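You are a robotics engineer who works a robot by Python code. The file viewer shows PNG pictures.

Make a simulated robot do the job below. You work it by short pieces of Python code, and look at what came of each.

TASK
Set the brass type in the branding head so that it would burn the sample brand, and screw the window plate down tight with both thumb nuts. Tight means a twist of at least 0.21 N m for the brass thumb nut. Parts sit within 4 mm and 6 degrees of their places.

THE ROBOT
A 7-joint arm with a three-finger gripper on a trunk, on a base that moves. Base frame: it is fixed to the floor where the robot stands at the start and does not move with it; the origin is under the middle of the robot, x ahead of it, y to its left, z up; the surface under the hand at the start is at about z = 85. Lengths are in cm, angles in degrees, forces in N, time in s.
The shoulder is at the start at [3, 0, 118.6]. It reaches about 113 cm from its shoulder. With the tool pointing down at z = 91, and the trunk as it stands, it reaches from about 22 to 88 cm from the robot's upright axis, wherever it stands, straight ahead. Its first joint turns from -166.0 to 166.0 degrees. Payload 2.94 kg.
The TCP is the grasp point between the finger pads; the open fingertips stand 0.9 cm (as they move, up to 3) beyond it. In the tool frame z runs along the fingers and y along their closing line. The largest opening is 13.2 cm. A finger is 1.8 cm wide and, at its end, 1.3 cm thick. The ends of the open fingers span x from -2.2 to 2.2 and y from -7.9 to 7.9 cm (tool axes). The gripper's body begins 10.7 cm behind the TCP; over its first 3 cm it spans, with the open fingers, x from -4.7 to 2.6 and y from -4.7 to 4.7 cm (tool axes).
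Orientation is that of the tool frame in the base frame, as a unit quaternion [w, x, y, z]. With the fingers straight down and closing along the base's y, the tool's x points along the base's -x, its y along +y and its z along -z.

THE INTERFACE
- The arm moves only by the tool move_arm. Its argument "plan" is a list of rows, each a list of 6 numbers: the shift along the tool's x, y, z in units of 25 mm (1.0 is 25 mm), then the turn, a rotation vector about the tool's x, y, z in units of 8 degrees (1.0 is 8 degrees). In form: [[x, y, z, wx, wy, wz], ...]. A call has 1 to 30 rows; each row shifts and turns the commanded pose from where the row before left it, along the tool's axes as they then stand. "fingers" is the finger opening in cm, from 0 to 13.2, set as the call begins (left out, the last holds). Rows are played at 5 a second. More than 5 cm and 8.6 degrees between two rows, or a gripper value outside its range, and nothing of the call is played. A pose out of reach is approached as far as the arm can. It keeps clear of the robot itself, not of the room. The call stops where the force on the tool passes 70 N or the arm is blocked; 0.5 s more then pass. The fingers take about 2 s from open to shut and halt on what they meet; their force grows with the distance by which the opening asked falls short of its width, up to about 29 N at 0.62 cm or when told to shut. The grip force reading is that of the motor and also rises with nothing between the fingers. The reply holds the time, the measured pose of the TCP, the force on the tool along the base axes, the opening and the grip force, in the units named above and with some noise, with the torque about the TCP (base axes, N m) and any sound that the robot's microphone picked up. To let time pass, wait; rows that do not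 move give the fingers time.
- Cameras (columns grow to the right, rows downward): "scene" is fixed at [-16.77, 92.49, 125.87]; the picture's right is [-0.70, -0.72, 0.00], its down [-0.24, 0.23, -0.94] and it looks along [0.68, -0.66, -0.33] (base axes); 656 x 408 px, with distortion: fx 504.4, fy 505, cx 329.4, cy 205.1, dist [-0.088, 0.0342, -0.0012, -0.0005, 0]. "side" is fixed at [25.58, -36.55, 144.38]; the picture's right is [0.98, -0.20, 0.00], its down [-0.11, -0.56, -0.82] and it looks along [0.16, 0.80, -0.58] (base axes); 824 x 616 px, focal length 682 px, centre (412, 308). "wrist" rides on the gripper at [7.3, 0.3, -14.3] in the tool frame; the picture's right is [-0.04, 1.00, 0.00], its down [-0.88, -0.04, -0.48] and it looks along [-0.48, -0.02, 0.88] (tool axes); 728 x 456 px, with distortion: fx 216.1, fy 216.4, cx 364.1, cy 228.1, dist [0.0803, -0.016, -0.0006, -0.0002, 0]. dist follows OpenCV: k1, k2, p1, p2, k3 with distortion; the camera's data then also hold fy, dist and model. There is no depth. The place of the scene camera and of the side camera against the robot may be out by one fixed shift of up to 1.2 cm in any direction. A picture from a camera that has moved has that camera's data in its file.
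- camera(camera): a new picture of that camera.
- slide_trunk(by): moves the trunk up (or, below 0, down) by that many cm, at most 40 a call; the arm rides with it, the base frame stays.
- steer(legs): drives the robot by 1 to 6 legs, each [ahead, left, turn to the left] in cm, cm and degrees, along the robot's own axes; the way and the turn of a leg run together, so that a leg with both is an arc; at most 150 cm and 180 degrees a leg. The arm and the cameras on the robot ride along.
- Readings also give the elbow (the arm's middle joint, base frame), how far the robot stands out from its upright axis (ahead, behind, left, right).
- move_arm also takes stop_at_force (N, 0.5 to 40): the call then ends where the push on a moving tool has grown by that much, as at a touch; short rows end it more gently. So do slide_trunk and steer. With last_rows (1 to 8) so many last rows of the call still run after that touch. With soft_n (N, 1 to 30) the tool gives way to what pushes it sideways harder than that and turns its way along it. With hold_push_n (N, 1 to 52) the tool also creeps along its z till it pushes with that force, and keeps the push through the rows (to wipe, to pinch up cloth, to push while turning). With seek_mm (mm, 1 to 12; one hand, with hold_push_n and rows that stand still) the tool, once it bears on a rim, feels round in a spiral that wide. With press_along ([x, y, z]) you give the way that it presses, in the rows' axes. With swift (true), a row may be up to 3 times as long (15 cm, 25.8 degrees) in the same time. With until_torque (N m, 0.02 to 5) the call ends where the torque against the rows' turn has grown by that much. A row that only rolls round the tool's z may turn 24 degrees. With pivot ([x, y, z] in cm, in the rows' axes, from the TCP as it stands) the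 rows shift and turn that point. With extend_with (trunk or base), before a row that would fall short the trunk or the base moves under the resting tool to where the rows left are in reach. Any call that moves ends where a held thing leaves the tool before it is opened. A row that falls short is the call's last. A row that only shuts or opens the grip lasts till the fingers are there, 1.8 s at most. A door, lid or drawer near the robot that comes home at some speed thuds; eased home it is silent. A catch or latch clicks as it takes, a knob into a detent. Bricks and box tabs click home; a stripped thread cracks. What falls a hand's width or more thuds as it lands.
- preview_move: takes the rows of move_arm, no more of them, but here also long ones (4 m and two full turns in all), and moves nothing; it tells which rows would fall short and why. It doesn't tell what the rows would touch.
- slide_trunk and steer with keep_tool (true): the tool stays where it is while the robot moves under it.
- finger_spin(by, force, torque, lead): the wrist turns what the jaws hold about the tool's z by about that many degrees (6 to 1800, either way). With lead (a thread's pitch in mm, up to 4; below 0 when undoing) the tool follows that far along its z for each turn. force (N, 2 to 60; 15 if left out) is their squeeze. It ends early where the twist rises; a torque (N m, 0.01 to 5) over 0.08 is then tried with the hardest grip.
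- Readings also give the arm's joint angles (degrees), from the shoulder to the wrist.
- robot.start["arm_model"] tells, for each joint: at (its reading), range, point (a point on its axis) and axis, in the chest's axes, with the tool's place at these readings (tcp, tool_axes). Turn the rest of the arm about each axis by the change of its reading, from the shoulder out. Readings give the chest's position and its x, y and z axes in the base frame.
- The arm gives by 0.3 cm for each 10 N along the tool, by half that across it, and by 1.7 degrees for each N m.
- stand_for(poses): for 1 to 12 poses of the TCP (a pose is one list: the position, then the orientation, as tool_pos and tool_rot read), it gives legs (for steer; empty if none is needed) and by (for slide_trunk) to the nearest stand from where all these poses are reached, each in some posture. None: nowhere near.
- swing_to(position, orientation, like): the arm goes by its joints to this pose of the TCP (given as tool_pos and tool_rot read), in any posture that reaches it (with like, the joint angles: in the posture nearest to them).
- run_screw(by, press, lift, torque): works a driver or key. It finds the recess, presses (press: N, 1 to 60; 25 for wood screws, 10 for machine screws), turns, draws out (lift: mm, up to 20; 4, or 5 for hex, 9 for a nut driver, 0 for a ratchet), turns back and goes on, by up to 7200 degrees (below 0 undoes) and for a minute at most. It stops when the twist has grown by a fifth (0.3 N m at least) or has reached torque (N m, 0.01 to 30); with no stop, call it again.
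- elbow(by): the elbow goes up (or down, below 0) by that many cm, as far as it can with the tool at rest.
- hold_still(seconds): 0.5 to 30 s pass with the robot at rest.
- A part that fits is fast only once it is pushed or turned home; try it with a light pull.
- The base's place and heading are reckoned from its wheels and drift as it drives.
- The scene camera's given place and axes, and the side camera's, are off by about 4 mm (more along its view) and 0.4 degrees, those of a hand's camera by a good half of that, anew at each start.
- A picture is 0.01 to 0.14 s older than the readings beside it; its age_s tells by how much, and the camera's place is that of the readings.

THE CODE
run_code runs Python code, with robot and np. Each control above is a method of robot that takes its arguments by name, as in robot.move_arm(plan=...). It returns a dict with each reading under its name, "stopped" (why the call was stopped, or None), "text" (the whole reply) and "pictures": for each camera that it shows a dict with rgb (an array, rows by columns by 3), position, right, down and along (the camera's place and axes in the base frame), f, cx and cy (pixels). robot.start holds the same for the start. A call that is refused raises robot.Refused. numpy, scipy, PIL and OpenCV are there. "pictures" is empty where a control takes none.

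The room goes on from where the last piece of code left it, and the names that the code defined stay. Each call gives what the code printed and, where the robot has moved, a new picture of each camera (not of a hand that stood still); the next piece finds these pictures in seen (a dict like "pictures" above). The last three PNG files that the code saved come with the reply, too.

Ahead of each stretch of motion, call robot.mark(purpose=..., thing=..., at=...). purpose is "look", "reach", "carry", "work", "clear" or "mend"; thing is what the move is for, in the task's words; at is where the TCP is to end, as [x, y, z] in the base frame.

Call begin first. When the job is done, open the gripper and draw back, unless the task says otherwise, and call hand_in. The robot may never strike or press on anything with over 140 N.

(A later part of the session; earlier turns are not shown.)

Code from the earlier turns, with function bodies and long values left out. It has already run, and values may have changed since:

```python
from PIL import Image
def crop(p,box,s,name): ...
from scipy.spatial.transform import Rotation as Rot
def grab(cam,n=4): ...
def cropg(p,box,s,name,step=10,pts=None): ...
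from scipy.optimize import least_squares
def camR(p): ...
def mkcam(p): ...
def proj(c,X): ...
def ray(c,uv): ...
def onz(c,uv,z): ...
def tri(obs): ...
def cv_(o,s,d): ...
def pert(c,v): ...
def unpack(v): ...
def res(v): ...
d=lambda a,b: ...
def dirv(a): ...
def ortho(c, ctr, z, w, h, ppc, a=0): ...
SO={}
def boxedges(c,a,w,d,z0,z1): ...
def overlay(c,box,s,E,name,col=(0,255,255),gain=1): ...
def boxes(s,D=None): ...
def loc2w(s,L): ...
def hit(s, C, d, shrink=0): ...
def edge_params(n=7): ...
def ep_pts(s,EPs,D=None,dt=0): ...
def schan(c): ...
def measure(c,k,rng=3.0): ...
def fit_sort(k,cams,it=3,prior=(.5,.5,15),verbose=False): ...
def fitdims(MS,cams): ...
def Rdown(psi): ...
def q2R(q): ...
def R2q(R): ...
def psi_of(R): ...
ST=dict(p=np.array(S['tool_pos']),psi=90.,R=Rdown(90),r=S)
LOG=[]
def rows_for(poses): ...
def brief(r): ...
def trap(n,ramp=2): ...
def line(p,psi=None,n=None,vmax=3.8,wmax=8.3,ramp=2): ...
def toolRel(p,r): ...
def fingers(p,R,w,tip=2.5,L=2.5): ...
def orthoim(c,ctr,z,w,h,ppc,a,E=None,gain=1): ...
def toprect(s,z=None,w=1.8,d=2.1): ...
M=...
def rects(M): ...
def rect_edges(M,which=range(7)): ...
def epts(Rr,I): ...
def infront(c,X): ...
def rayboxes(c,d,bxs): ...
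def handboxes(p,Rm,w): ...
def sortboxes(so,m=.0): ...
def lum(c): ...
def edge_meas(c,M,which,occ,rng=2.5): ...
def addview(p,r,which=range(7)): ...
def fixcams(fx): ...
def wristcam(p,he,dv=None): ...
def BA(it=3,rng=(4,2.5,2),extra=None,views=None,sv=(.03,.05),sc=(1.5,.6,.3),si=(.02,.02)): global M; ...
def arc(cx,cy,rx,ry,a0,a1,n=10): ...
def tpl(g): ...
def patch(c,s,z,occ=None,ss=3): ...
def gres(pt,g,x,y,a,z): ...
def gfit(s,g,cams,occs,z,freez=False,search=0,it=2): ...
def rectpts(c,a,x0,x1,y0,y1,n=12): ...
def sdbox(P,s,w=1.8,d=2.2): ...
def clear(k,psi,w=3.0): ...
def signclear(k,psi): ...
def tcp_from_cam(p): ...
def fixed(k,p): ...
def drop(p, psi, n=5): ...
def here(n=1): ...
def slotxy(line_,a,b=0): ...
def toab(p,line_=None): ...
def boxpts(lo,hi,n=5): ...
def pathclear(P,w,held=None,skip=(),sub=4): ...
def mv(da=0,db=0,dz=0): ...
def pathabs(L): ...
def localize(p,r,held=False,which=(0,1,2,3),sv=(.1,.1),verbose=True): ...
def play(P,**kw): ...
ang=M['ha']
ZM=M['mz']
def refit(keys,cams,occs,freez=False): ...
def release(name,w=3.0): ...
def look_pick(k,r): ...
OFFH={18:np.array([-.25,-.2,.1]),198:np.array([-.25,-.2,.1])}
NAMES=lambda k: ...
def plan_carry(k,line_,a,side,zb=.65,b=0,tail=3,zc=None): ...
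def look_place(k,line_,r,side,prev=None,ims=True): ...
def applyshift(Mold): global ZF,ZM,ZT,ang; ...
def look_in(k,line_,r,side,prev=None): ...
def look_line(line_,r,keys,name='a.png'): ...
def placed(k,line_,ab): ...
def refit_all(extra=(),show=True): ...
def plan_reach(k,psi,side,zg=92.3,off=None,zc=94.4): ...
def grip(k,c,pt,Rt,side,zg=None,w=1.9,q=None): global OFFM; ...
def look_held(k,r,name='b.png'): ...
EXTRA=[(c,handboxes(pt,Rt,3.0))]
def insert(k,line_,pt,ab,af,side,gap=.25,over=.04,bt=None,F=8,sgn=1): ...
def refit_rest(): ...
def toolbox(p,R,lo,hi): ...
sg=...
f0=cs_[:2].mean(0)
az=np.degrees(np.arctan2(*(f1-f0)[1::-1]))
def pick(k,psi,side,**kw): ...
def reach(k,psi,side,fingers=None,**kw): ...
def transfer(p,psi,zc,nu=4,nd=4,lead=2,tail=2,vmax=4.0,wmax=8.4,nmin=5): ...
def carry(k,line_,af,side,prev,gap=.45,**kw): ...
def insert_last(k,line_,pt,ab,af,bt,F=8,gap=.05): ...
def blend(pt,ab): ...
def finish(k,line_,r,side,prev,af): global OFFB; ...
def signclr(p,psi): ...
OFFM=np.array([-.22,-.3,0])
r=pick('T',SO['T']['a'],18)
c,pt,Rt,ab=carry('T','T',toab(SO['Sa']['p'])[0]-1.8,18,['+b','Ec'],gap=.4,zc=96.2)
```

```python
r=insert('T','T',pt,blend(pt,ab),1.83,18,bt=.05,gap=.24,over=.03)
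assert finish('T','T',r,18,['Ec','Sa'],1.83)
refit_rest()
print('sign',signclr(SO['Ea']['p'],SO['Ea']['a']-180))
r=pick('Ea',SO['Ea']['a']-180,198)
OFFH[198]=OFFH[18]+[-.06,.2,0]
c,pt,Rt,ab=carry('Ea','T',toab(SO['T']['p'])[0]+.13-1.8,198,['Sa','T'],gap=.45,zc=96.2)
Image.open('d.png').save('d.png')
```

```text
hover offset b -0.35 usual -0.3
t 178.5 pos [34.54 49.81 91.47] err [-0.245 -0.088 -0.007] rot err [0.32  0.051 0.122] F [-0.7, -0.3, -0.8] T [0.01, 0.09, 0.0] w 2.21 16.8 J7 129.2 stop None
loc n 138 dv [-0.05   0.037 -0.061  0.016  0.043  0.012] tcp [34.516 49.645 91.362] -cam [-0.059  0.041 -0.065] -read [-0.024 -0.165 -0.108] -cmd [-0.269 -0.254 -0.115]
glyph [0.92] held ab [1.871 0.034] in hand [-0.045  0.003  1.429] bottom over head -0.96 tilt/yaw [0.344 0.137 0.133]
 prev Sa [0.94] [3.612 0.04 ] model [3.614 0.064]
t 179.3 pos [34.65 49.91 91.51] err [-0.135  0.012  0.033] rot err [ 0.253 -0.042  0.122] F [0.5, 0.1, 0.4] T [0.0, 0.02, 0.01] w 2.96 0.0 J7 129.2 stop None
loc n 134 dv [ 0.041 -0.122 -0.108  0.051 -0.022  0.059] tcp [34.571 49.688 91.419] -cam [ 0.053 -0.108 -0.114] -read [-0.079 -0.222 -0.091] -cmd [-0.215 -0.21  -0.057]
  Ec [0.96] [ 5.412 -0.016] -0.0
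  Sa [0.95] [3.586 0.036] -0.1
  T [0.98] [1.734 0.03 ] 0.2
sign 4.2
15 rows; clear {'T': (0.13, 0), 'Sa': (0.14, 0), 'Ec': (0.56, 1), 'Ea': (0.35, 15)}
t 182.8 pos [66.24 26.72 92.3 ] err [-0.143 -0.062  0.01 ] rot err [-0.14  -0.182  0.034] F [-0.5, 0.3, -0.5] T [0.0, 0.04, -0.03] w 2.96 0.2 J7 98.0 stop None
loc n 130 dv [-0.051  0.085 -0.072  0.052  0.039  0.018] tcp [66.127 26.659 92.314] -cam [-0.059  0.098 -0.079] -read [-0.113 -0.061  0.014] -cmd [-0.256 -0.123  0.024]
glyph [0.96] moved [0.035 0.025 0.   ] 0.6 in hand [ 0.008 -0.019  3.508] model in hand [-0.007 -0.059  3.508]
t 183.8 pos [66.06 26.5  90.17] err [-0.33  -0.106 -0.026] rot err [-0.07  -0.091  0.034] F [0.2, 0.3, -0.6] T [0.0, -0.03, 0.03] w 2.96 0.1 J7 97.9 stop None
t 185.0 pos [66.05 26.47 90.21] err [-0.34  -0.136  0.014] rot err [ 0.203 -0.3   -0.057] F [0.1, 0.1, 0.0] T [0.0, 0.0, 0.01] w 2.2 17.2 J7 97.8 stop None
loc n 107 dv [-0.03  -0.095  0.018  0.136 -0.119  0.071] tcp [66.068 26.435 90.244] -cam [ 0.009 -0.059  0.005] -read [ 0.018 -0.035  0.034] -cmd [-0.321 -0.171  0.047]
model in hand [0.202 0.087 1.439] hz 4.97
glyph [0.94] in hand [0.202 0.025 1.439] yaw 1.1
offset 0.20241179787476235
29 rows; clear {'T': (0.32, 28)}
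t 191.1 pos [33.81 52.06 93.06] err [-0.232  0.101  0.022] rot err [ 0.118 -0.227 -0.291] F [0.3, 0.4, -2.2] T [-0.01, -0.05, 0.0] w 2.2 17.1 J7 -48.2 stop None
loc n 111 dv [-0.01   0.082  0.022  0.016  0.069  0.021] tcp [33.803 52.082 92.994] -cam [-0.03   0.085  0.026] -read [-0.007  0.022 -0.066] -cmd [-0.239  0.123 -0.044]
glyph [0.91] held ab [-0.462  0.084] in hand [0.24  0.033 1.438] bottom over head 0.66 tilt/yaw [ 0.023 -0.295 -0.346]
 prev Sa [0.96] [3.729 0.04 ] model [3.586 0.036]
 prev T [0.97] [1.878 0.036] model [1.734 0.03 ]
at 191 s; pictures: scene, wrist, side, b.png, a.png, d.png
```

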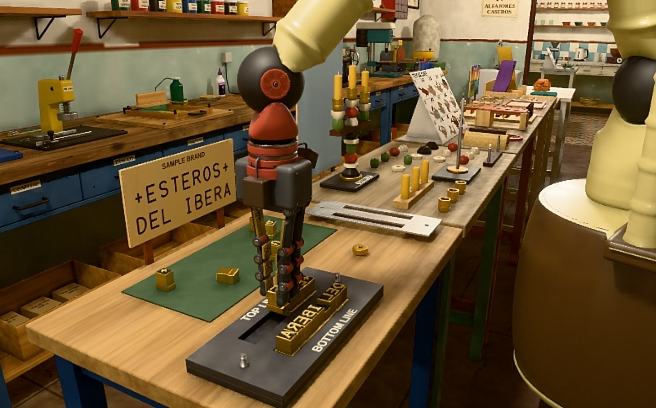

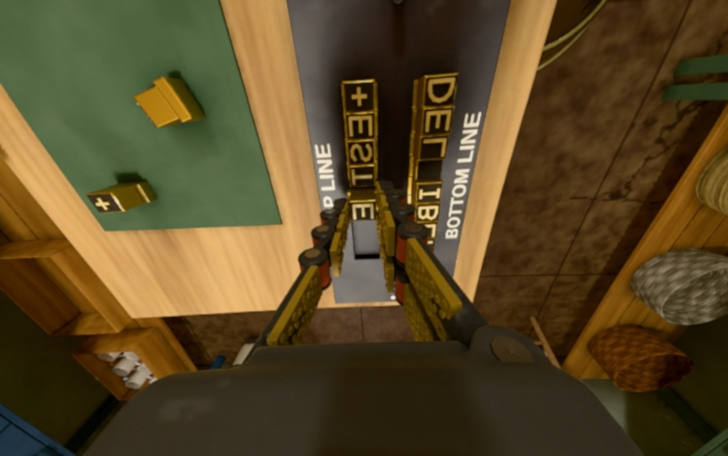

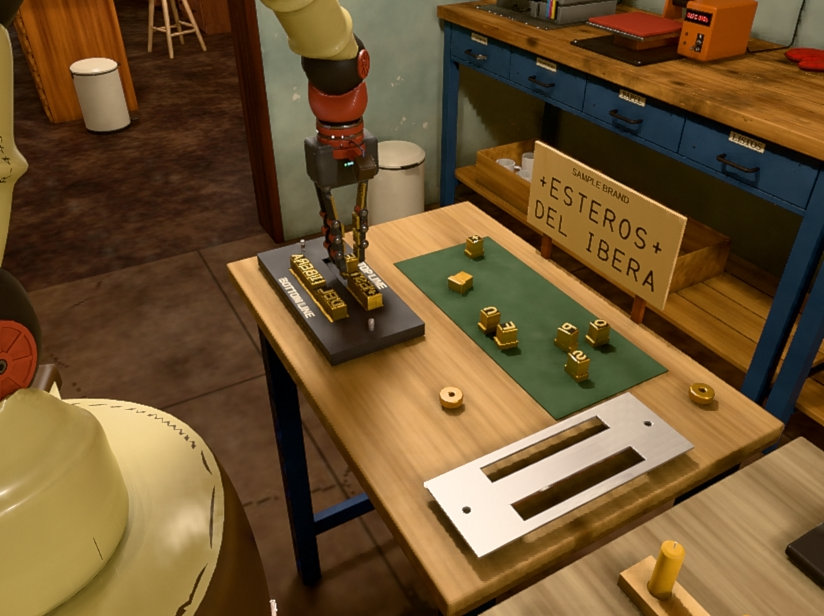

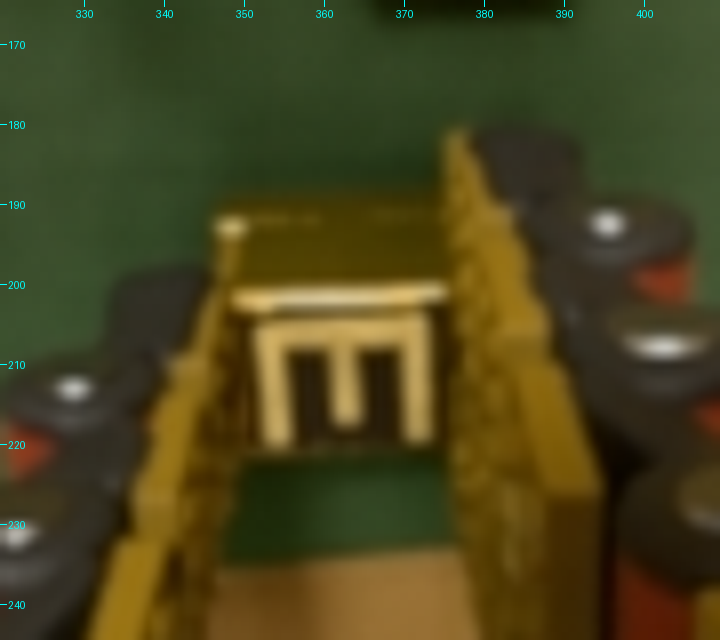

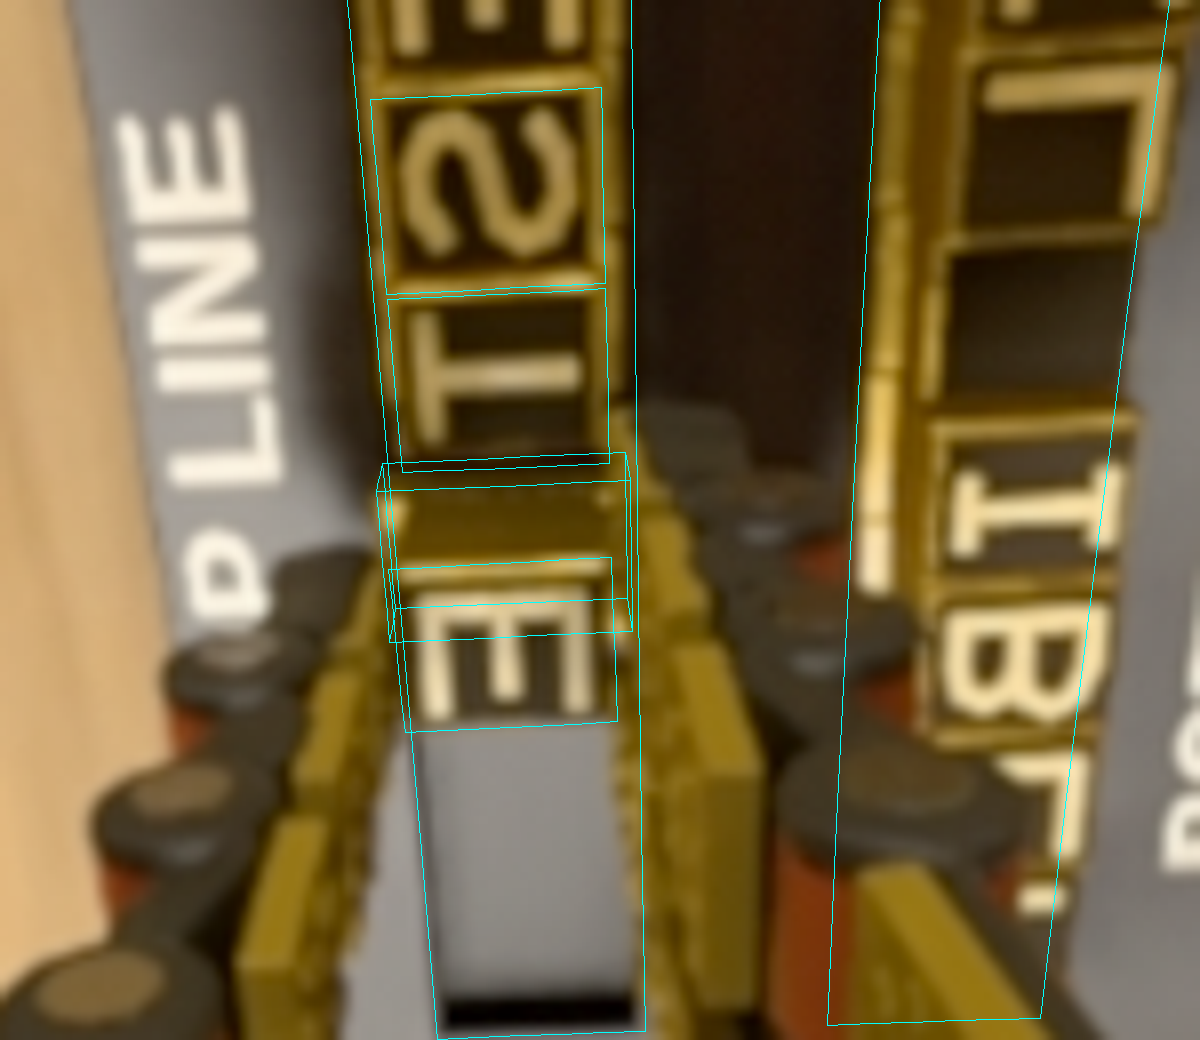

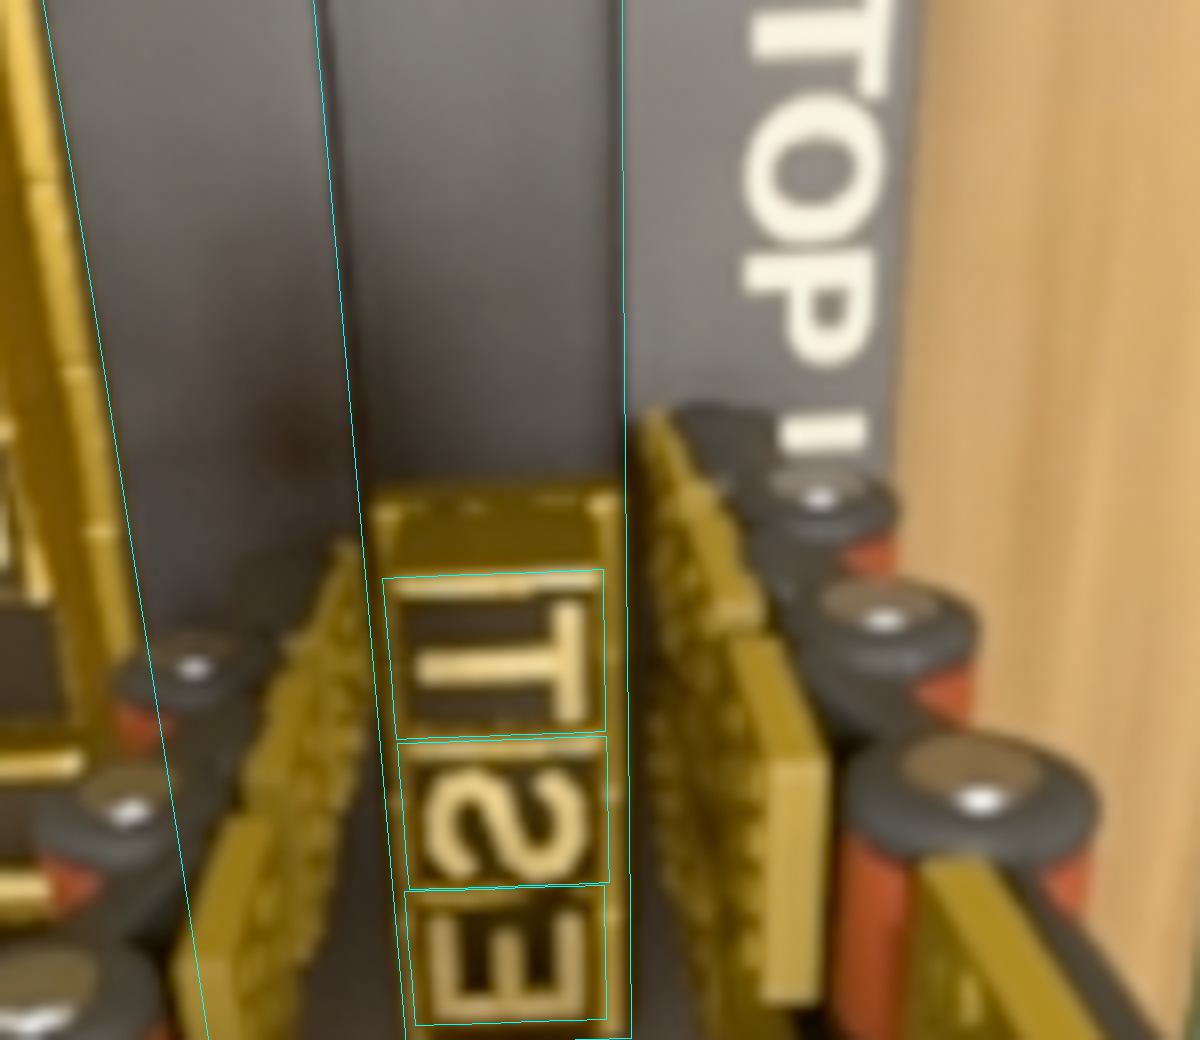

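```python
OFFB=-.25
r=insert('Ea','T',pt,blend(pt,ab),.14,198,bt=-.0,gap=.3,over=.04)
assert finish('Ea','T',r,198,['Sa','T'],.14)
pw=grab('wrist',4); c,pt,Rt,occ=localize(pw,ST['r'])
def lying_edges(f0,az):
    u=dirv(az); m=f0*[1,1,0]
    return boxedges(m+u*.5,az,2.8,1.0,ZM,ZM+1.8)+boxedges(m+u*2.15,az,2.2,2.3,ZM,ZM+1.8)
F0=np.r_[f0[:2],0]; E=lying_edges(F0,az)
uv=proj(c,F0+[1,1,ZM+1])[0].astype(int); overlay(c,(uv[0]-60,uv[1]-50,uv[0]+60,uv[1]+50),9,E,'a.png')
cE=EXTRA[-5][0]
for e in EXTRA:
    X=F0+[1.4,1,ZM+1.8]
    if infront(e[0],X[None])[0]: print(proj(e[0],X),np.linalg.norm(X-e[0]['C']).round(1))
    else: print('-')
```

```text
hover offset b -0.19 usual -0.25
t 193.0 pos [34.07 51.34 91.45] err [-0.124  0.007  0.075] rot err [ 0.186 -0.135 -0.291] F [0.0, 2.0, -1.0] T [0.04, -0.01, 0.03] w 2.2 16.6 J7 -48.8 stop None
loc n 110 dv [-0.075  0.066 -0.059 -0.007  0.114 -0.005] tcp [33.945 51.434 91.344] -cam [-0.103  0.065 -0.056] -read [-0.125  0.094 -0.106] -cmd [-0.248  0.101 -0.031]
glyph [0.91] held ab [0.193 0.018] in hand [0.237 0.033 1.438] bottom over head -0.99 tilt/yaw [ 0.099 -0.272 -0.292]
 prev T [0.97] [1.99  0.032] model [1.734 0.03 ]
t 194.0 pos [34.02 51.3  91.44] err [-0.174 -0.033  0.065] rot err [ 0.026 -0.16  -0.039] F [-0.5, -0.7, 0.5] T [0.03, -0.01, -0.02] w 2.95 0.0 J7 -49.0 stop None
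loc n 112 dv [ 0.053  0.072  0.033  0.001  0.067 -0.008] tcp [33.889 51.389 91.338] -cam [0.037 0.072 0.035] -read [-0.131  0.089 -0.102] -cmd [-0.305  0.055 -0.038]
  Sa [0.95] [3.774 0.032] -0.6
  T [0.97] [1.988 0.023] 0.3
  Ea [0.93] [ 0.192 -0.025] 1.0
loc n 112 dv [ 0.053  0.072  0.033 -0.001  0.066 -0.008] tcp [33.889 51.389 91.338] -cam [0.037 0.072 0.035] -read [-0.131  0.089 -0.102] -cmd [-0.305  0.055 -0.037]
[[460.84 162.4 ]] 21.7
[[444.699 191.327]] 22.1
[[296.078 230.341]] 23.5
[[382.231 160.484]] 20.0
[[367.533 222.759]] 22.1
[[402.528  63.429]] 20.0
[[439.188 205.88 ]] 22.5
[[413.168 169.709]] 20.8
[[391.646 272.798]] 25.5
[[304.882 -48.814]] 21.4
[[232.392 174.865]] 23.4
-
at 194 s; pictures: scene, wrist, side, d.png, a.png
```

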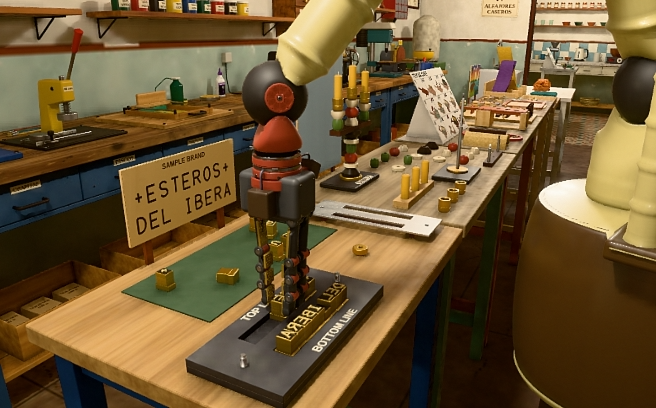

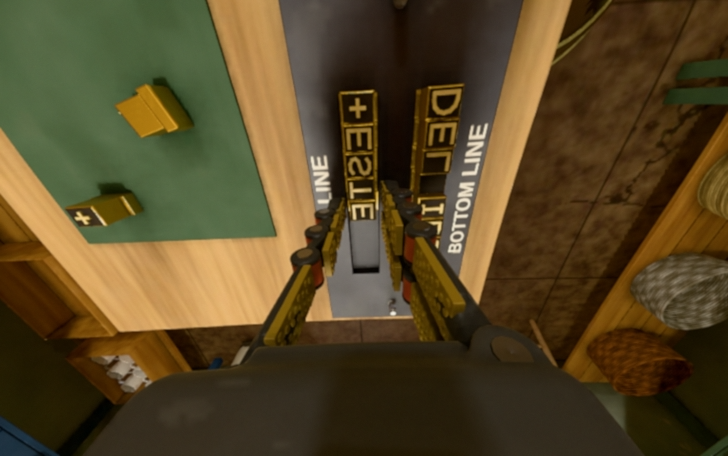

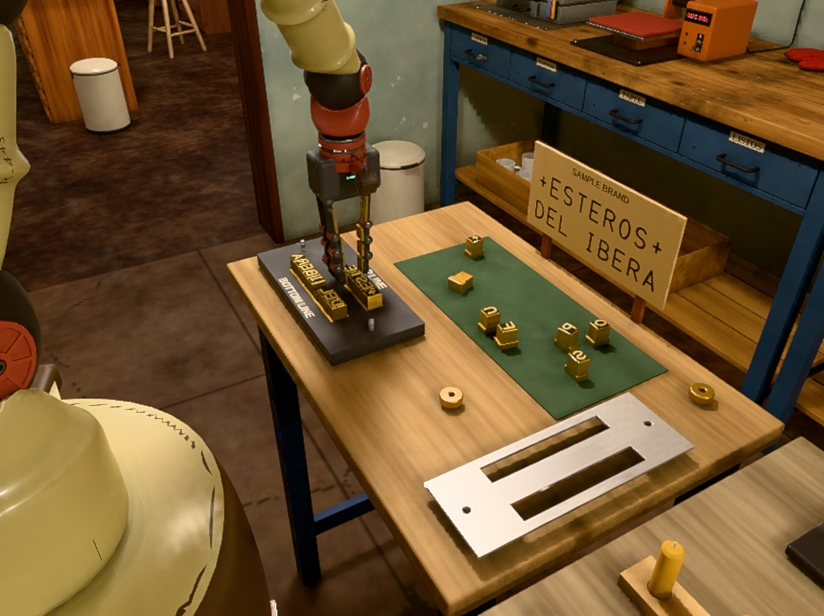

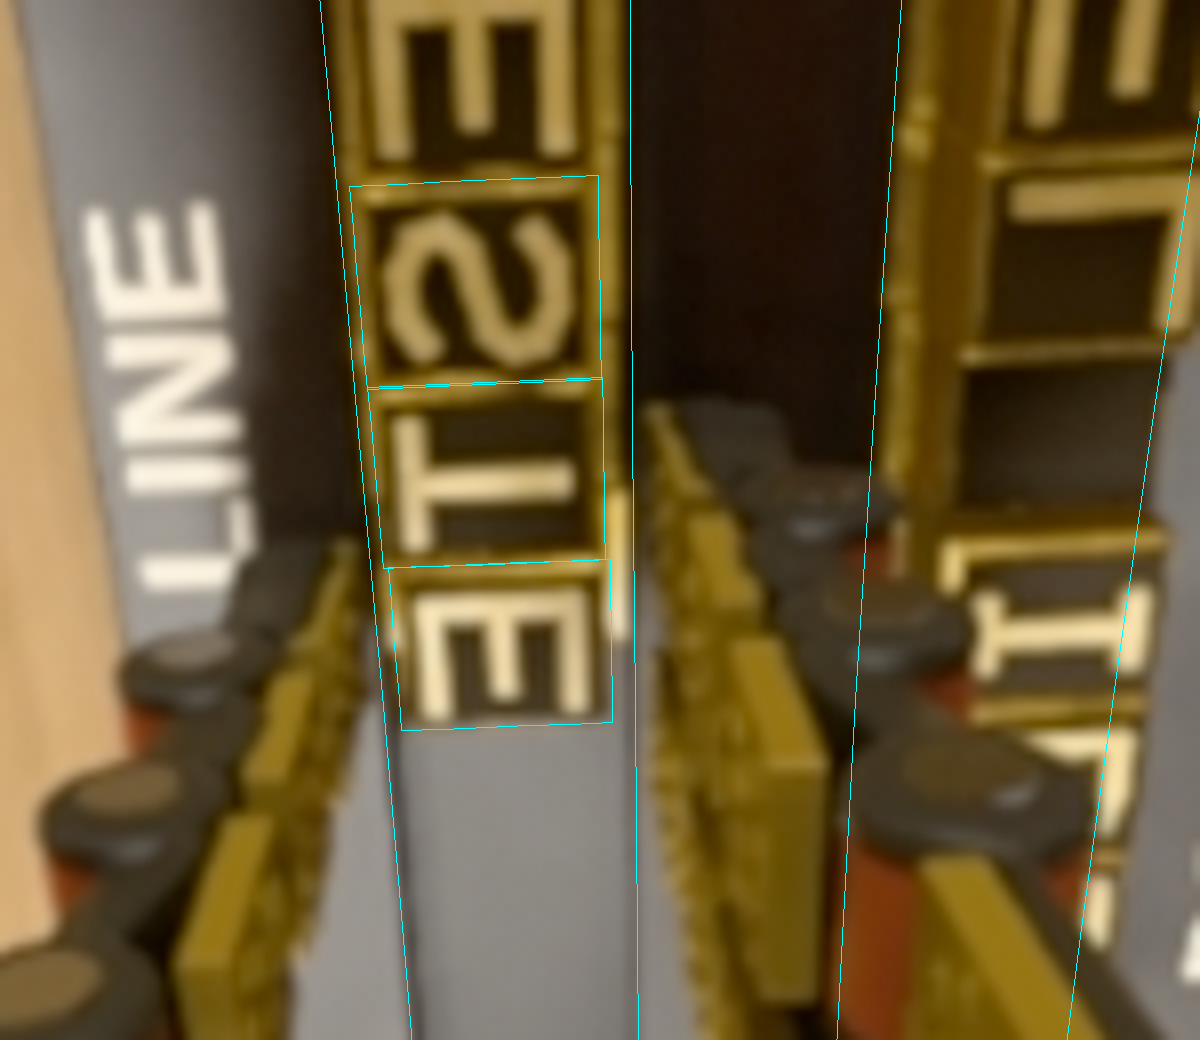

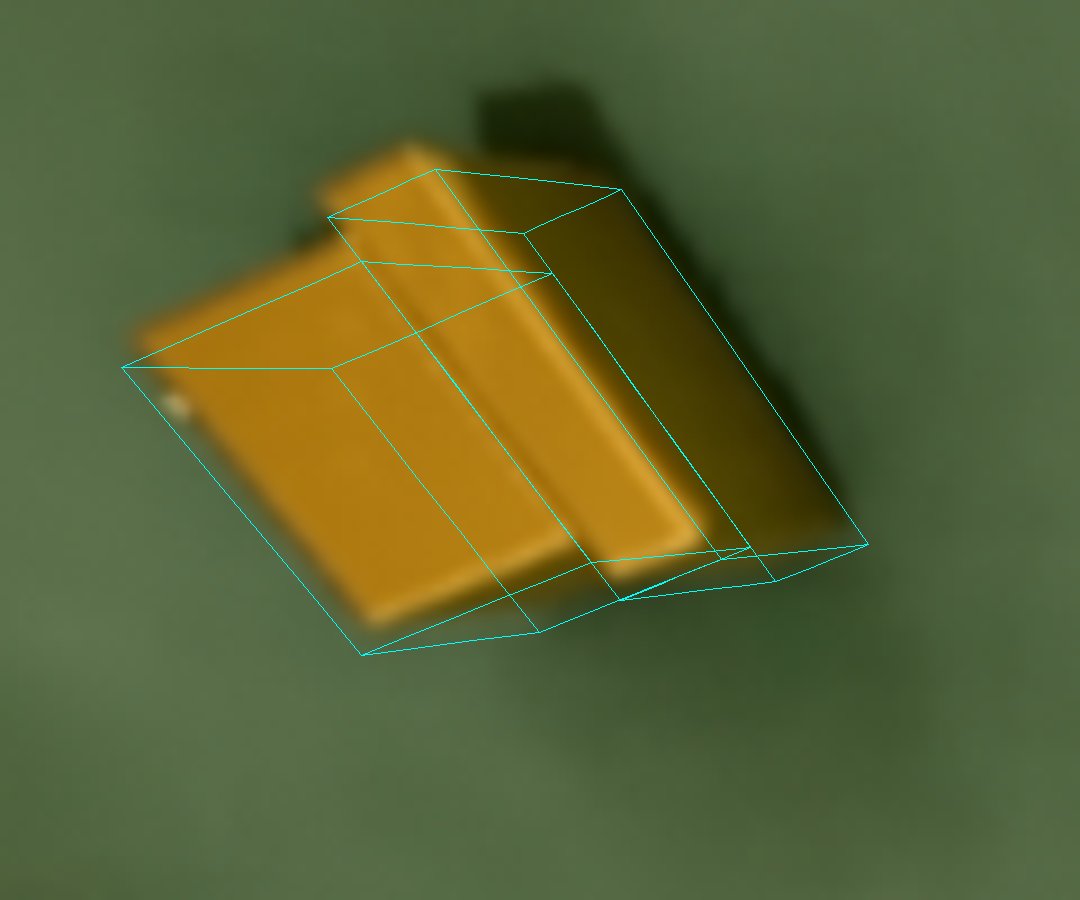

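```python
print(F0,az)
ps=grab('side',6); cS=fixed('side',ps); pc=grab('scene',6); cC=fixed('scene',pc)
def sheet(cams,E,ctr,half=3.2,name='a.png',size=330,gain=1.3,cols=4):
    ims=[]
    for c in cams:
        uv=proj(c,np.array([ctr]))[0]; dist=np.linalg.norm(c['C']-ctr); f=np.linalg.norm(proj(c,np.array([ctr+c['R'][0]*1.0]))[0]-uv)
        h=int(half*f)+1; box=(int(uv[0])-h,int(uv[1])-h,int(uv[0])+h,int(uv[1])+h)
        overlay(c,box,size/(2*h),E,'tmp.png',gain=gain); ims.append(Image.open('tmp.png').convert('RGB').resize((size,size)))
    W=Image.new('RGB',(size*cols,size*((len(ims)+cols-1)//cols)))
    for i,im in enumerate(ims): W.paste(im,((i%cols)*size,(i//cols)*size))
    W.save(name)
ctr=np.r_[F0[:2],0]+dirv(az)*1.6+[0,0,ZM+.9]
cams=[cS,cC]+[e[0] for e in EXTRA[4:]]
for c in cams: print(np.round(c['C'],1),np.round(proj(c,np.array([ctr]))[0]))
sheet(cams,lying_edges(F0,az),ctr,name='a.png'); sheet(cams,[],ctr,name='b.png')
```

```text
[49.505 48.565  0.   ] 35.405057497339435
[ 26.  -36.6 143.8] [460. 282.]
[-16.5  90.8 125.5] [226. 277.]
[ 42.5  44.  106.7] [367. 218.]
[ 54.1  47.5 106.7] [400.  64.]
[ 45.2  40.2 106.7] [436. 201.]
[ 49.9  43.1 106.8] [411. 166.]
[ 58.3  34.7 106.5] [392. 267.]
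[ 58.1  45.2 106.8] [306. -40.]
[ 63.6  51.  106.7] [237. 173.]
[ 64.6  33.9 106.7] [256. -47.]
at 194 s; pictures: a.png, tmp.png, b.png
```

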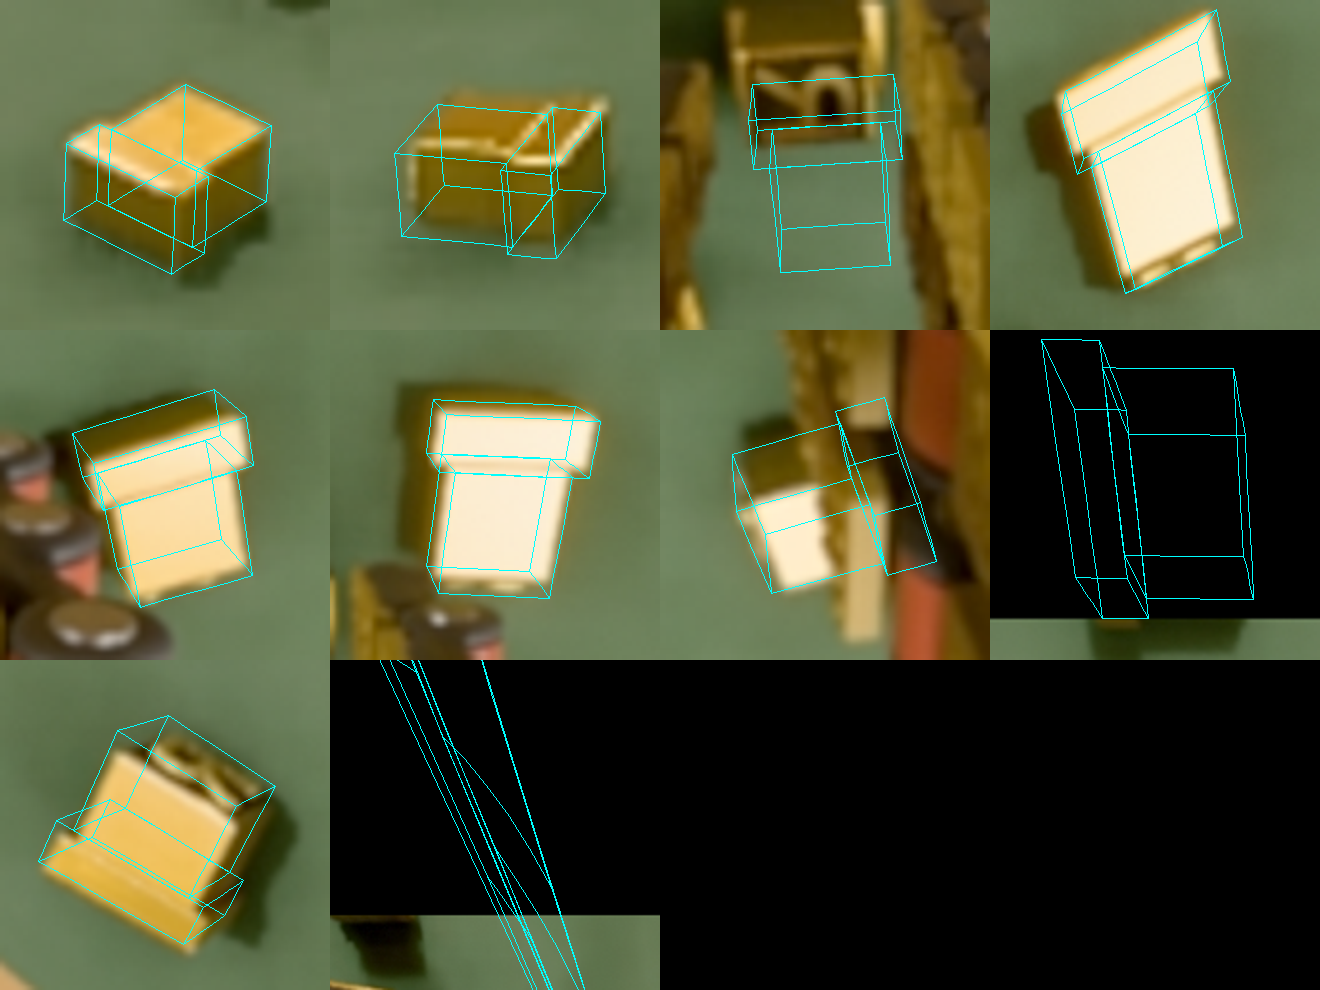

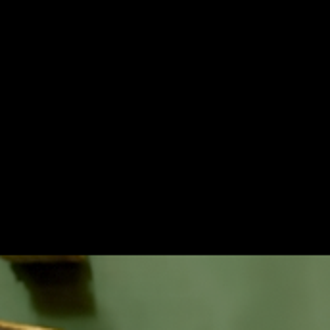

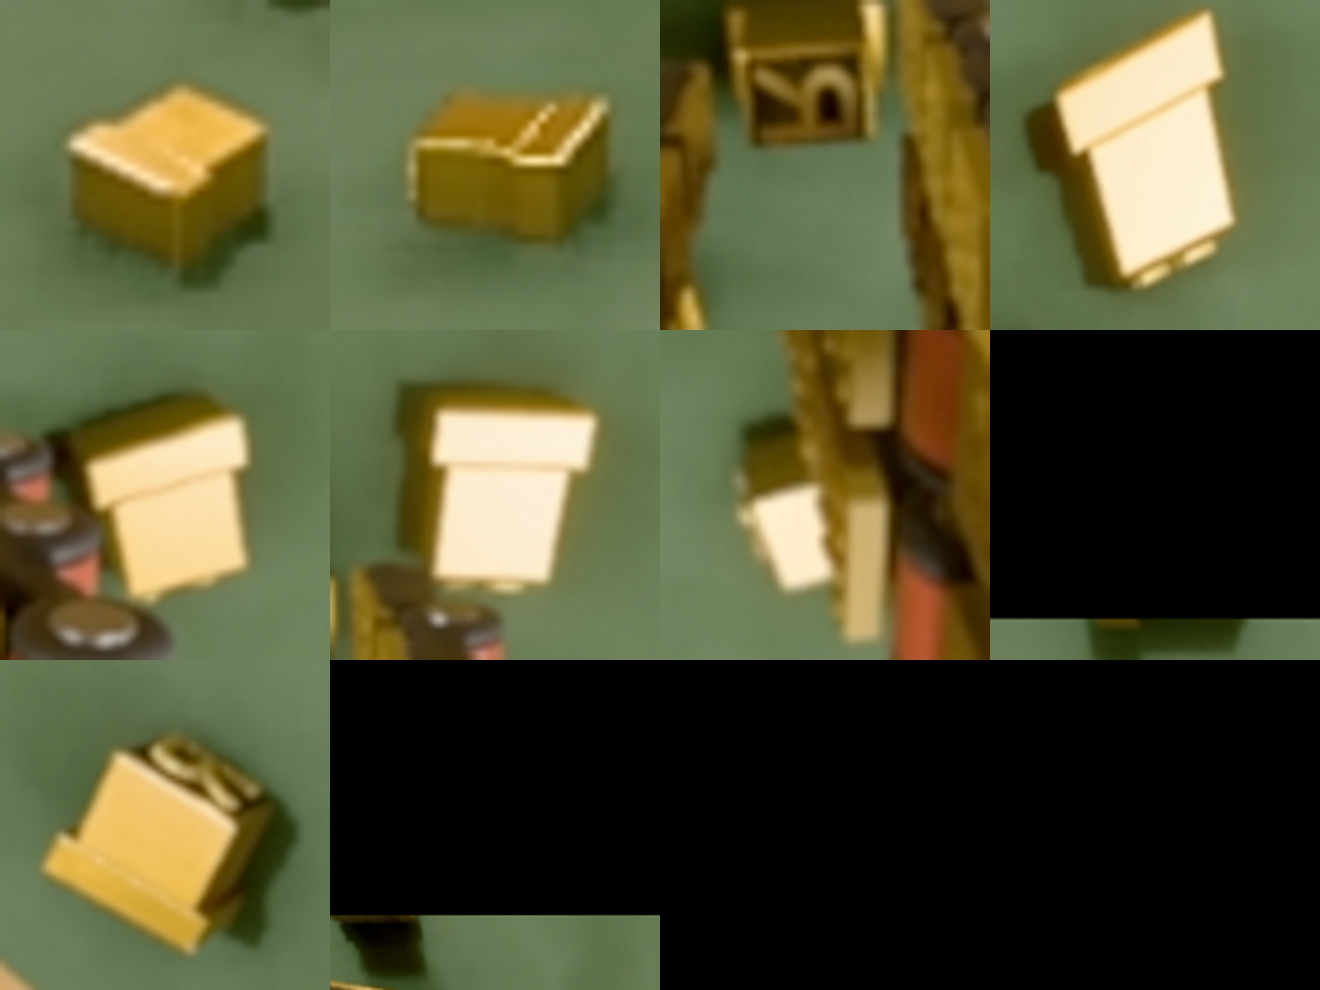

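```python
def unsheet(c,ctr,pts,i,half=3.2,size=330,cols=4):
    uv=proj(c,np.array([ctr]))[0]; f=np.linalg.norm(proj(c,np.array([ctr+c['R'][0]*1.0]))[0]-uv); h=int(half*f)+1
    o=np.array([int(uv[0])-h,int(uv[1])-h]); return (np.array(pts,float)-[(i%cols)*size,(i//cols)*size])/(size/(2*h))-.5+o
obs={3:[(1057,95),(1209,12),(1222,76),(1074,152),(1122,277),(1234,222)],
4:[(85,461),(242,414),(247,463),(99,505),(131,597),(247,568)],
5:[(437,409),(596,415),(587,469),(433,462),(435,579),(550,581)],
8:[(192,951),(44,867),(61,834),(207,921),(235,825),(119,752)]}
def lypts(x):
    f=np.r_[x[:2],x[7]]; u=dirv(x[2]); v=dirv(x[2]+90); fd,fh,bd,bh=x[3:7]
    return np.array([f-v*fd/2,f+v*fd/2,f+v*fd/2+u*fh,f-v*fd/2+u*fh,f-v*bd/2+u*bh,f+v*bd/2+u*bh])
x0=np.r_[F0[:2],az,2.8,1,2.2,3.3,ZM+1.8]
for i in obs: print(i,np.round(proj(cams[i],lypts(x0))-unsheet(cams[i],ctr,obs[i],i),1).tolist())
def fr(x): return np.concatenate([(proj(cams[i],lypts(x))-unsheet(cams[i],ctr,obs[i],i)).ravel() for i in obs])
sol=least_squares(fr,x0); print(np.round(sol.x,2),np.round(sol.fun,1))
```

```text
3 [[2.3, -0.8], [2.0, -0.8], [2.2, 1.5], [2.6, 1.9], [3.5, 3.4], [2.3, 4.2]]
4 [[1.7, 0.5], [0.9, 0.5], [1.3, 0.6], [0.9, 1.1], [1.8, 2.0], [1.1, 1.5]]
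5 [[2.0, 1.2], [1.0, 1.4], [0.4, 2.0], [1.3, 2.2], [0.8, 3.0], [-0.1, 3.6]]
8 [[-1.8, -1.4], [-1.1, -1.2], [-0.9, -3.0], [-0.8, -3.0], [0.3, -4.1], [-0.3, -4.7]]
[49.55 48.43 35.43  2.83  0.89  2.23  3.04 87.1 ] [ 0.  -0.6  0.1 -0.8 -0.1 -0.6 -0.1  0.1  0.4 -0.3 -0.2 -0.   0.1  0.7 -0.4  0.5 -0.2 -0.5 -0.9  0.2 -0.2 -0.1 -0.5 -0.7  0.4  0.6 -0.2  0.8 -0.5  0.1 -0.1
  0.3 -0.4 -0.2 -0.7  0.4 -0.5 -0.  -0.   0.1 -0.2 -0.6  0.1 -0.6  0.4 -0.2 -0.3 -0.7]
at 194 s; pictures: none, as the robot has not moved
```

```python
LY=sol.x.copy(); F0=np.r_[LY[:2],0]; az=LY[2]
def Rt5(psi,lean): return Rot.from_rotvec(np.radians(lean)*dirv(psi)).as_matrix()@Rdown(psi)
TIP=2.83
def poses5(P): return [(q[:3]-Rt5(q[3],q[4])[:,2]*TIP,Rt5(q[3],q[4])) for q in P]   # q = fingertip centre, psi, lean
def handpts(w):
    return {'fing':np.r_[boxpts((-2.2,w/2,0),(2.2,w/2+1.3,TIP),7),boxpts((-.9,-w/2-1.3,0),(.9,-w/2,TIP))],
     'link':boxpts((-2.5,-5.2,-10.7),(2.5,5.2,-3),7),'kn':boxpts((-2.5,-w/2-2.2,-3),(2.5,w/2+2.2,.5)),'body':boxpts((-2.6,-4.7,-22),(2.6,4.7,-10.7),7),'bump':boxpts((-4.7,-2.6,-16.5),(0,2.6,-10.7)),
     'cam':boxpts((2,-1.9,-17.5),(10,2.4,-13)),'ball':boxpts((-4.7,-4.7,-31.5),(4.7,4.7,-22))}
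def obst():
    o={k:(s['p'],s['a'],.9,1.4,s['z0']+s['h']+.25) for k,s in SO.items() if k!='Rb' and not s.get('held')}
    o['head']=(np.r_[M['hx'],M['hy'],0],ang,15,7.2,M['hz']); o['mat']=(np.r_[M['mx'],M['my'],0],ang,60,40,ZM)
    o['sign']=(np.r_[M['mx'],M['my'],0]+dirv(ang)*14.9,ang,15.3,2,104.2)
    for sgn in(1,-1): o['stud%d'%sgn]=(np.r_[slotxy('T',12.65*sgn,-M['sp']/2),0],ang,.35,.35,M['hz']+1.8)
    return o
def clr(poses,w,lim=3.,extra=None,skip=()):
    out={}; H=handpts(w); H.update(extra or {})
    for i,(p,R) in enumerate(poses):
        for nm,pts in H.items():
            X=p+pts@R.T
            for k,(c,a,hw,hd,zt) in obst().items():
                if k in skip: continue
                l=X-np.r_[c[:2],0]; e=np.c_[abs(l@dirv(a-90))-hw,abs(l@dirv(a))-hd,X[:,2]-zt]; dd=(np.linalg.norm(np.maximum(e,0),axis=1)+np.minimum(e.max(1),0)).min()
                if dd<out.get((nm,k),(lim,))[0]: out[(nm,k)]=(round(float(dd),2),i)
    return out
print(sg)
al=25; u=dirv(az); G=np.r_[F0[:2],ZM+1.1]+u*2.28
print(G, clr(poses5([np.r_[G,az+90,al]]),4.0))
for sp in [(55,49),(56,47.5),(57,47),(54,48)]:
  for le in(-55,-60):
    print(sp,le,clr(poses5([np.r_[sp,ZM+2.45,az+94,le]]),4.0,4))
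```

```text
[array([ 74.332,  31.206, 104.212]), array([64.811, 59.787, 90.176]), array([74.303, 31.154, 90.298])]
[51.405 49.749 86.376] {('fing', 'mat'): (0.17, 0), ('link', '+a'): (2.8, 0), ('kn', '+a'): (2.58, 0), ('kn', 'mat'): (2.16, 0), ('ball', 'sign'): (2.72, 0)}
(55, 49) -55 {('fing', 'mat'): (0.65, 0), ('link', 'U'): (1.67, 0), ('link', 'mat'): (3.75, 0), ('kn', 'U'): (2.79, 0), ('kn', 'mat'): (1.74, 0), ('cam', 'head'): (1.25, 0), ('cam', 'mat'): (3.34, 0), ('cam', 'stud1'): (2.14, 0)}
(55, 49) -60 {('fing', 'mat'): (0.54, 0), ('link', 'U'): (1.27, 0), ('link', 'mat'): (3.2, 0), ('kn', 'U'): (2.73, 0), ('kn', 'mat'): (1.45, 0), ('cam', 'head'): (-0.38, 0), ('cam', 'mat'): (1.7, 0), ('cam', 'stud1'): (1.61, 0)}
(56, 47.5) -55 {('fing', 'mat'): (0.65, 0), ('link', 'U'): (1.08, 0), ('link', 'F'): (3.75, 0), ('link', 'mat'): (3.75, 0), ('kn', 'U'): (1.5, 0), ('kn', 'mat'): (1.74, 0), ('cam', 'head'): (1.26, 0), ('cam', 'mat'): (3.34, 0), ('cam', 'stud1'): (3.62, 0)}
(56, 47.5) -60 {('fing', 'mat'): (0.54, 0), ('link', 'U'): (0.5, 0), ('link', 'F'): (3.1, 0), ('link', 'mat'): (3.2, 0), ('kn', 'U'): (1.41, 0), ('kn', 'mat'): (1.45, 0), ('cam', 'head'): (0.12, 0), ('cam', 'mat'): (1.7, 0), ('cam', 'stud1'): (3.39, 0)}
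(57, 47) -55 {('fing', 'mat'): (0.65, 0), ('link', 'U'): (1.25, 0), ('link', 'F'): (3.29, 0), ('link', 'mat'): (3.75, 0), ('kn', 'U'): (1.95, 0), ('kn', 'mat'): (1.74, 0), ('cam', 'head'): (1.54, 0), ('cam', 'mat'): (3.34, 0)}
(57, 47) -60 {('fing', 'mat'): (0.54, 0), ('link', 'U'): (0.75, 0), ('link', 'F'): (2.64, 0), ('link', 'mat'): (3.2, 0), ('kn', 'U'): (1.85, 0), ('kn', 'mat'): (1.45, 0), ('body', 'U'): (3.83, 0), ('body', 'F'): (3.87, 0), ('cam', 'head'): (0.9, 0), ('cam', 'mat'): (1.7, 0)}
(54, 48) -55 {('fing', 'mat'): (0.65, 0), ('link', 'U'): (1.13, 0), ('link', 'mat'): (3.75, 0), ('kn', 'U'): (2.03, 0), ('kn', 'mat'): (1.74, 0), ('cam', 'head'): (1.25, 0), ('cam', 'mat'): (3.34, 0), ('cam', 'stud1'): (1.89, 0)}
(54, 48) -60 {('fing', 'mat'): (0.54, 0), ('link', '+b'): (3.85, 0), ('link', 'U'): (0.68, 0), ('link', 'mat'): (3.2, 0), ('kn', 'U'): (1.99, 0), ('kn', 'mat'): (1.45, 0), ('cam', 'head'): (-0.38, 0), ('cam', 'mat'): (1.7, 0), ('cam', 'stud1'): (1.76, 0)}
at 194 s; pictures: none, as the robot has not moved
```

```python
best=[]
for x in np.arange(53,63,1.5):
  for y in np.arange(46,54,1.5):
    for ps_ in (120,128,136):
        o=clr(poses5([np.r_[x,y,ZM+2.45,ps_,-53]]),4.0,4); m=min([v[0] for k,v in o.items() if k not in(('fing','mat'),('kn','mat'))]+[4])
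        o2=clr(poses5([np.r_[x,y,ZM+2.1,ps_,0]]),4.0,4); m2=min([v[0] for k,v in o2.items() if k[1]!='mat']+[4])
        best.append((round(min(m,m2),2),m,m2,x,y,ps_))
best.sort(reverse=True); print(np.array(best[:14]))
print([b for b in best if b[3]<=56][:6])
```

```text
[[  2.85   2.85   3.09  60.5   46.   128.  ]
 [  2.8    2.8    3.02  60.5   46.   136.  ]
 [  2.78   2.78   3.98  59.    47.5  136.  ]
 [  2.74   2.74   3.52  59.    49.   136.  ]
 [  2.56   2.88   2.56  60.5   47.5  136.  ]
 [  2.52   2.52   2.62  60.5   47.5  128.  ]
 [  2.45   2.45   3.05  59.    50.5  136.  ]
 [  2.33   2.33   2.33  60.5   49.   120.  ]
 [  2.29   2.29   4.    57.5   47.5  136.  ]
 [  2.25   2.25   3.91  57.5   49.   136.  ]
 [  2.23   2.23   4.    59.    46.   136.  ]
 [  2.16   2.58   2.16  60.5   49.   128.  ]
 [  2.1    2.1    2.79  60.5   47.5  120.  ]
 [  2.09   2.74   2.09  60.5   49.   136.  ]]
[(2.04, 2.04, 3.53, np.float64(56.0), np.float64(49.0), 136), (1.9, 1.9, 4, np.float64(53.0), np.float64(49.0), 136), (1.9, 1.9, 3.7, np.float64(56.0), np.float64(49.0), 120), (1.9, 1.9, 3.52, np.float64(56.0), np.float64(49.0), 128), (1.9, 1.9, 3.44, np.float64(53.0), np.float64(50.5), 136), (1.9, 1.9, 3.43, np.float64(54.5), np.float64(49.0), 128)]
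at 194 s; pictures: none, as the robot has not moved
```

```python
def cur5(): return np.r_[ST['p']+ST['R'][:,2]*TIP,ST['psi'],ST.get('lean',0.)]
def play5(P,**kw):
    P=np.array(P,float); a0=cur5(); poses=poses5(P); r=robot.move_arm(plan=rows_for(poses),**kw); end=P[-1]
    if r['stopped']:
        import re
        m=re.search(r'row (\d+)',r['stopped']); i=int(m.group(1))-1 if m else len(P)-1
        a=P[i-1] if i>0 else a0; dd=P[i]-a; tip=np.array(r['tool_pos'])+q2R(r['tool_rot'])[:,2]*TIP
        t=((tip-a[:3])@dd[:3])/max(dd[:3]@dd[:3],1e-9); end=a+np.clip(t,-3,1)*dd; print('t on row',round(t,2))
    p,R=poses5([end])[0]; ST.update(p=p,R=R,psi=end[3],lean=end[4],r=r); brief(r); print(r['joint angles']); LOG.append((P,kw,r)); return r
def chk(P):
    rows=np.array(rows_for(poses5(P))); print(len(rows),'rows, max step',np.linalg.norm(rows[:,:3],axis=1).max()*2.5,np.linalg.norm(rows[:,3:],axis=1).max()*8)
    t=robot.preview_move(plan=rows.tolist())['text']; print(t); return t.startswith('every row') and np.linalg.norm(rows[:,3:],axis=1).max()*8<8.55
def transfer5(b,zc,nh,nu=4,nd=4,lead=2,tail=1):
    a=cur5(); N=lead+nh+tail; h=np.r_[np.zeros(lead),trap(nh),np.ones(tail)]
    P=a+h[:,None]*(b-a); up=np.r_[trap(nu),np.ones(N-nu)]; dn=np.r_[np.zeros(N-nd),trap(nd)]
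    P[:,2]=a[2]+up*(zc-a[2])+dn*(b[2]-zc); return P
H5=np.r_[G+[0,0,2.2]-OFFM,az+90,al]
P=transfer5(H5,92.0,12,nd=5); ok=chk(P)
print(clr(poses5(P[2:]),4.0,2.5))
```

```text
15 rows, max step 2.1211679286281977 7.498300564613321
every row is in reach
{('fing', 'T'): (1.78, 0), ('fing', 'Sa'): (1.85, 0), ('fing', 'Ea'): (1.76, 0), ('fing', 'I'): (2.3, 0), ('fing', 'Eb'): (2.42, 0), ('fing', 'L'): (2.31, 0), ('fing', 'B'): (2.34, 0), ('fing', 'mat'): (2.35, 12)}
at 194 s; pictures: scene, wrist, side
```

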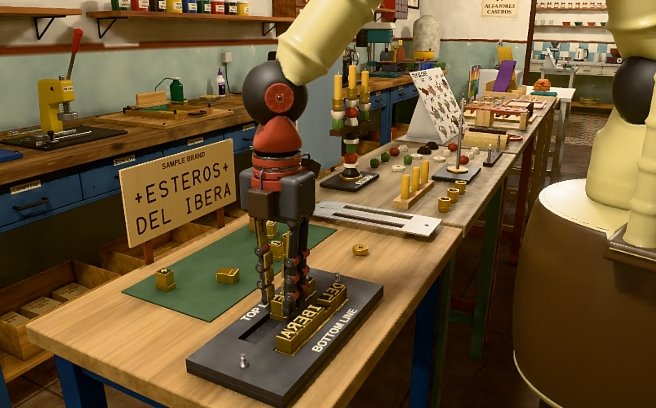

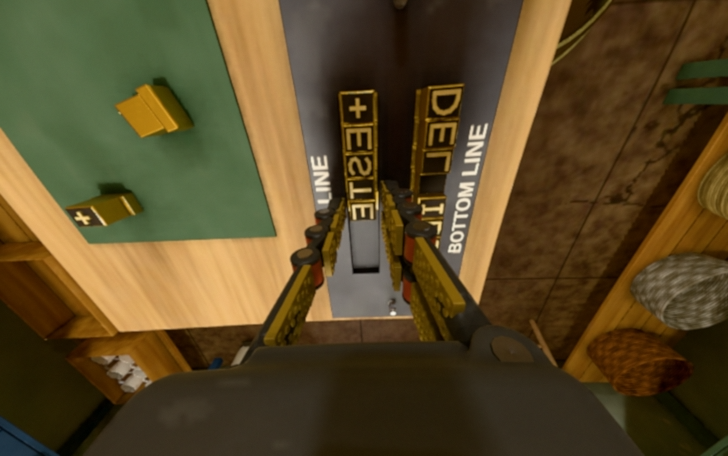

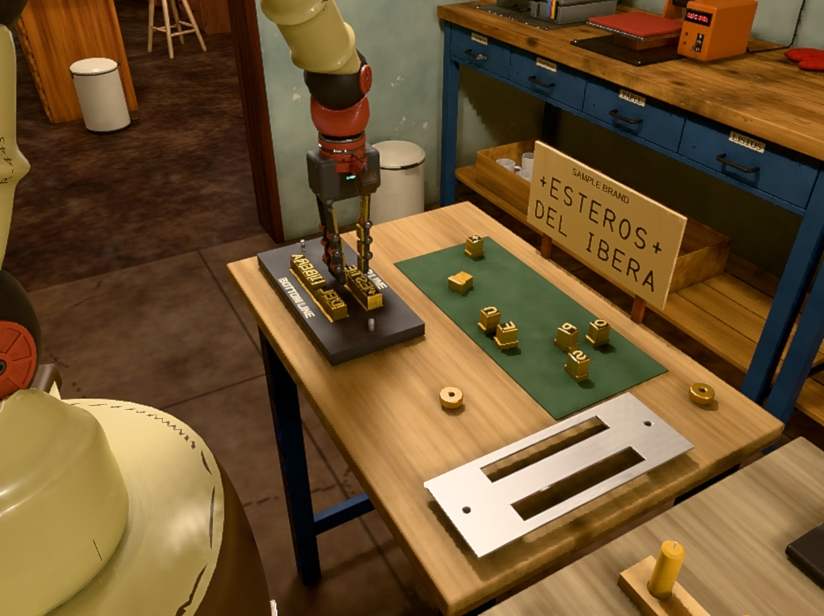

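```python
robot.mark(purpose='mend',thing='fallen brass type R',at=[float(x) for x in poses5([np.r_[G,az+90,al]])[0][0]])
r=play5(P,fingers=3.9)
p=grab('wrist',3); c,pt,Rt,occ=localize(p,r,which=(0,1,2,3,4,5,6))
def lyE(x):
    u=dirv(x[2]); m=np.r_[x[:2],0]
    return boxedges(m+u*x[4]/2,x[2],x[3],x[4],ZM,ZM+1.8)+boxedges(m+u*(x[4]+x[6])/2,x[2],x[5],x[6]-x[4],ZM,ZM+1.8)
overlay(c,(300,150,430,270),8,lyE(LY)+fingers(pt,Rt,r['gripper_width'],TIP),'a.png',gain=1.2)
print(np.degrees(Rot.from_matrix(Rt@ST['R'].T).as_rotvec()),pt+Rt[:,2]*TIP-G)
```

```text
t 197.3 pos [52.48 50.75 91.06] err [-0.156  0.185 -0.057] rot err [-0.094 -0.051  0.127] F [0.1, 0.2, 0.2] T [-0.02, 0.01, -0.01] w 3.89 0.1 J7 7.8 stop None
[-44.3, 62.1, 11.9, 43.1, 3.6, 87.1, 7.8]
loc n 205 dv [ 0.061  0.053  0.051 -0.052 -0.037 -0.092] tcp [52.377 50.598 90.998] -cam [0.071 0.037 0.051] -read [-0.103 -0.152 -0.062] -cmd [-0.259  0.032 -0.119]
[-0.212 -0.055  0.141] [0.001 0.144 2.058]
at 197 s; pictures: scene, wrist, side, a.png
```

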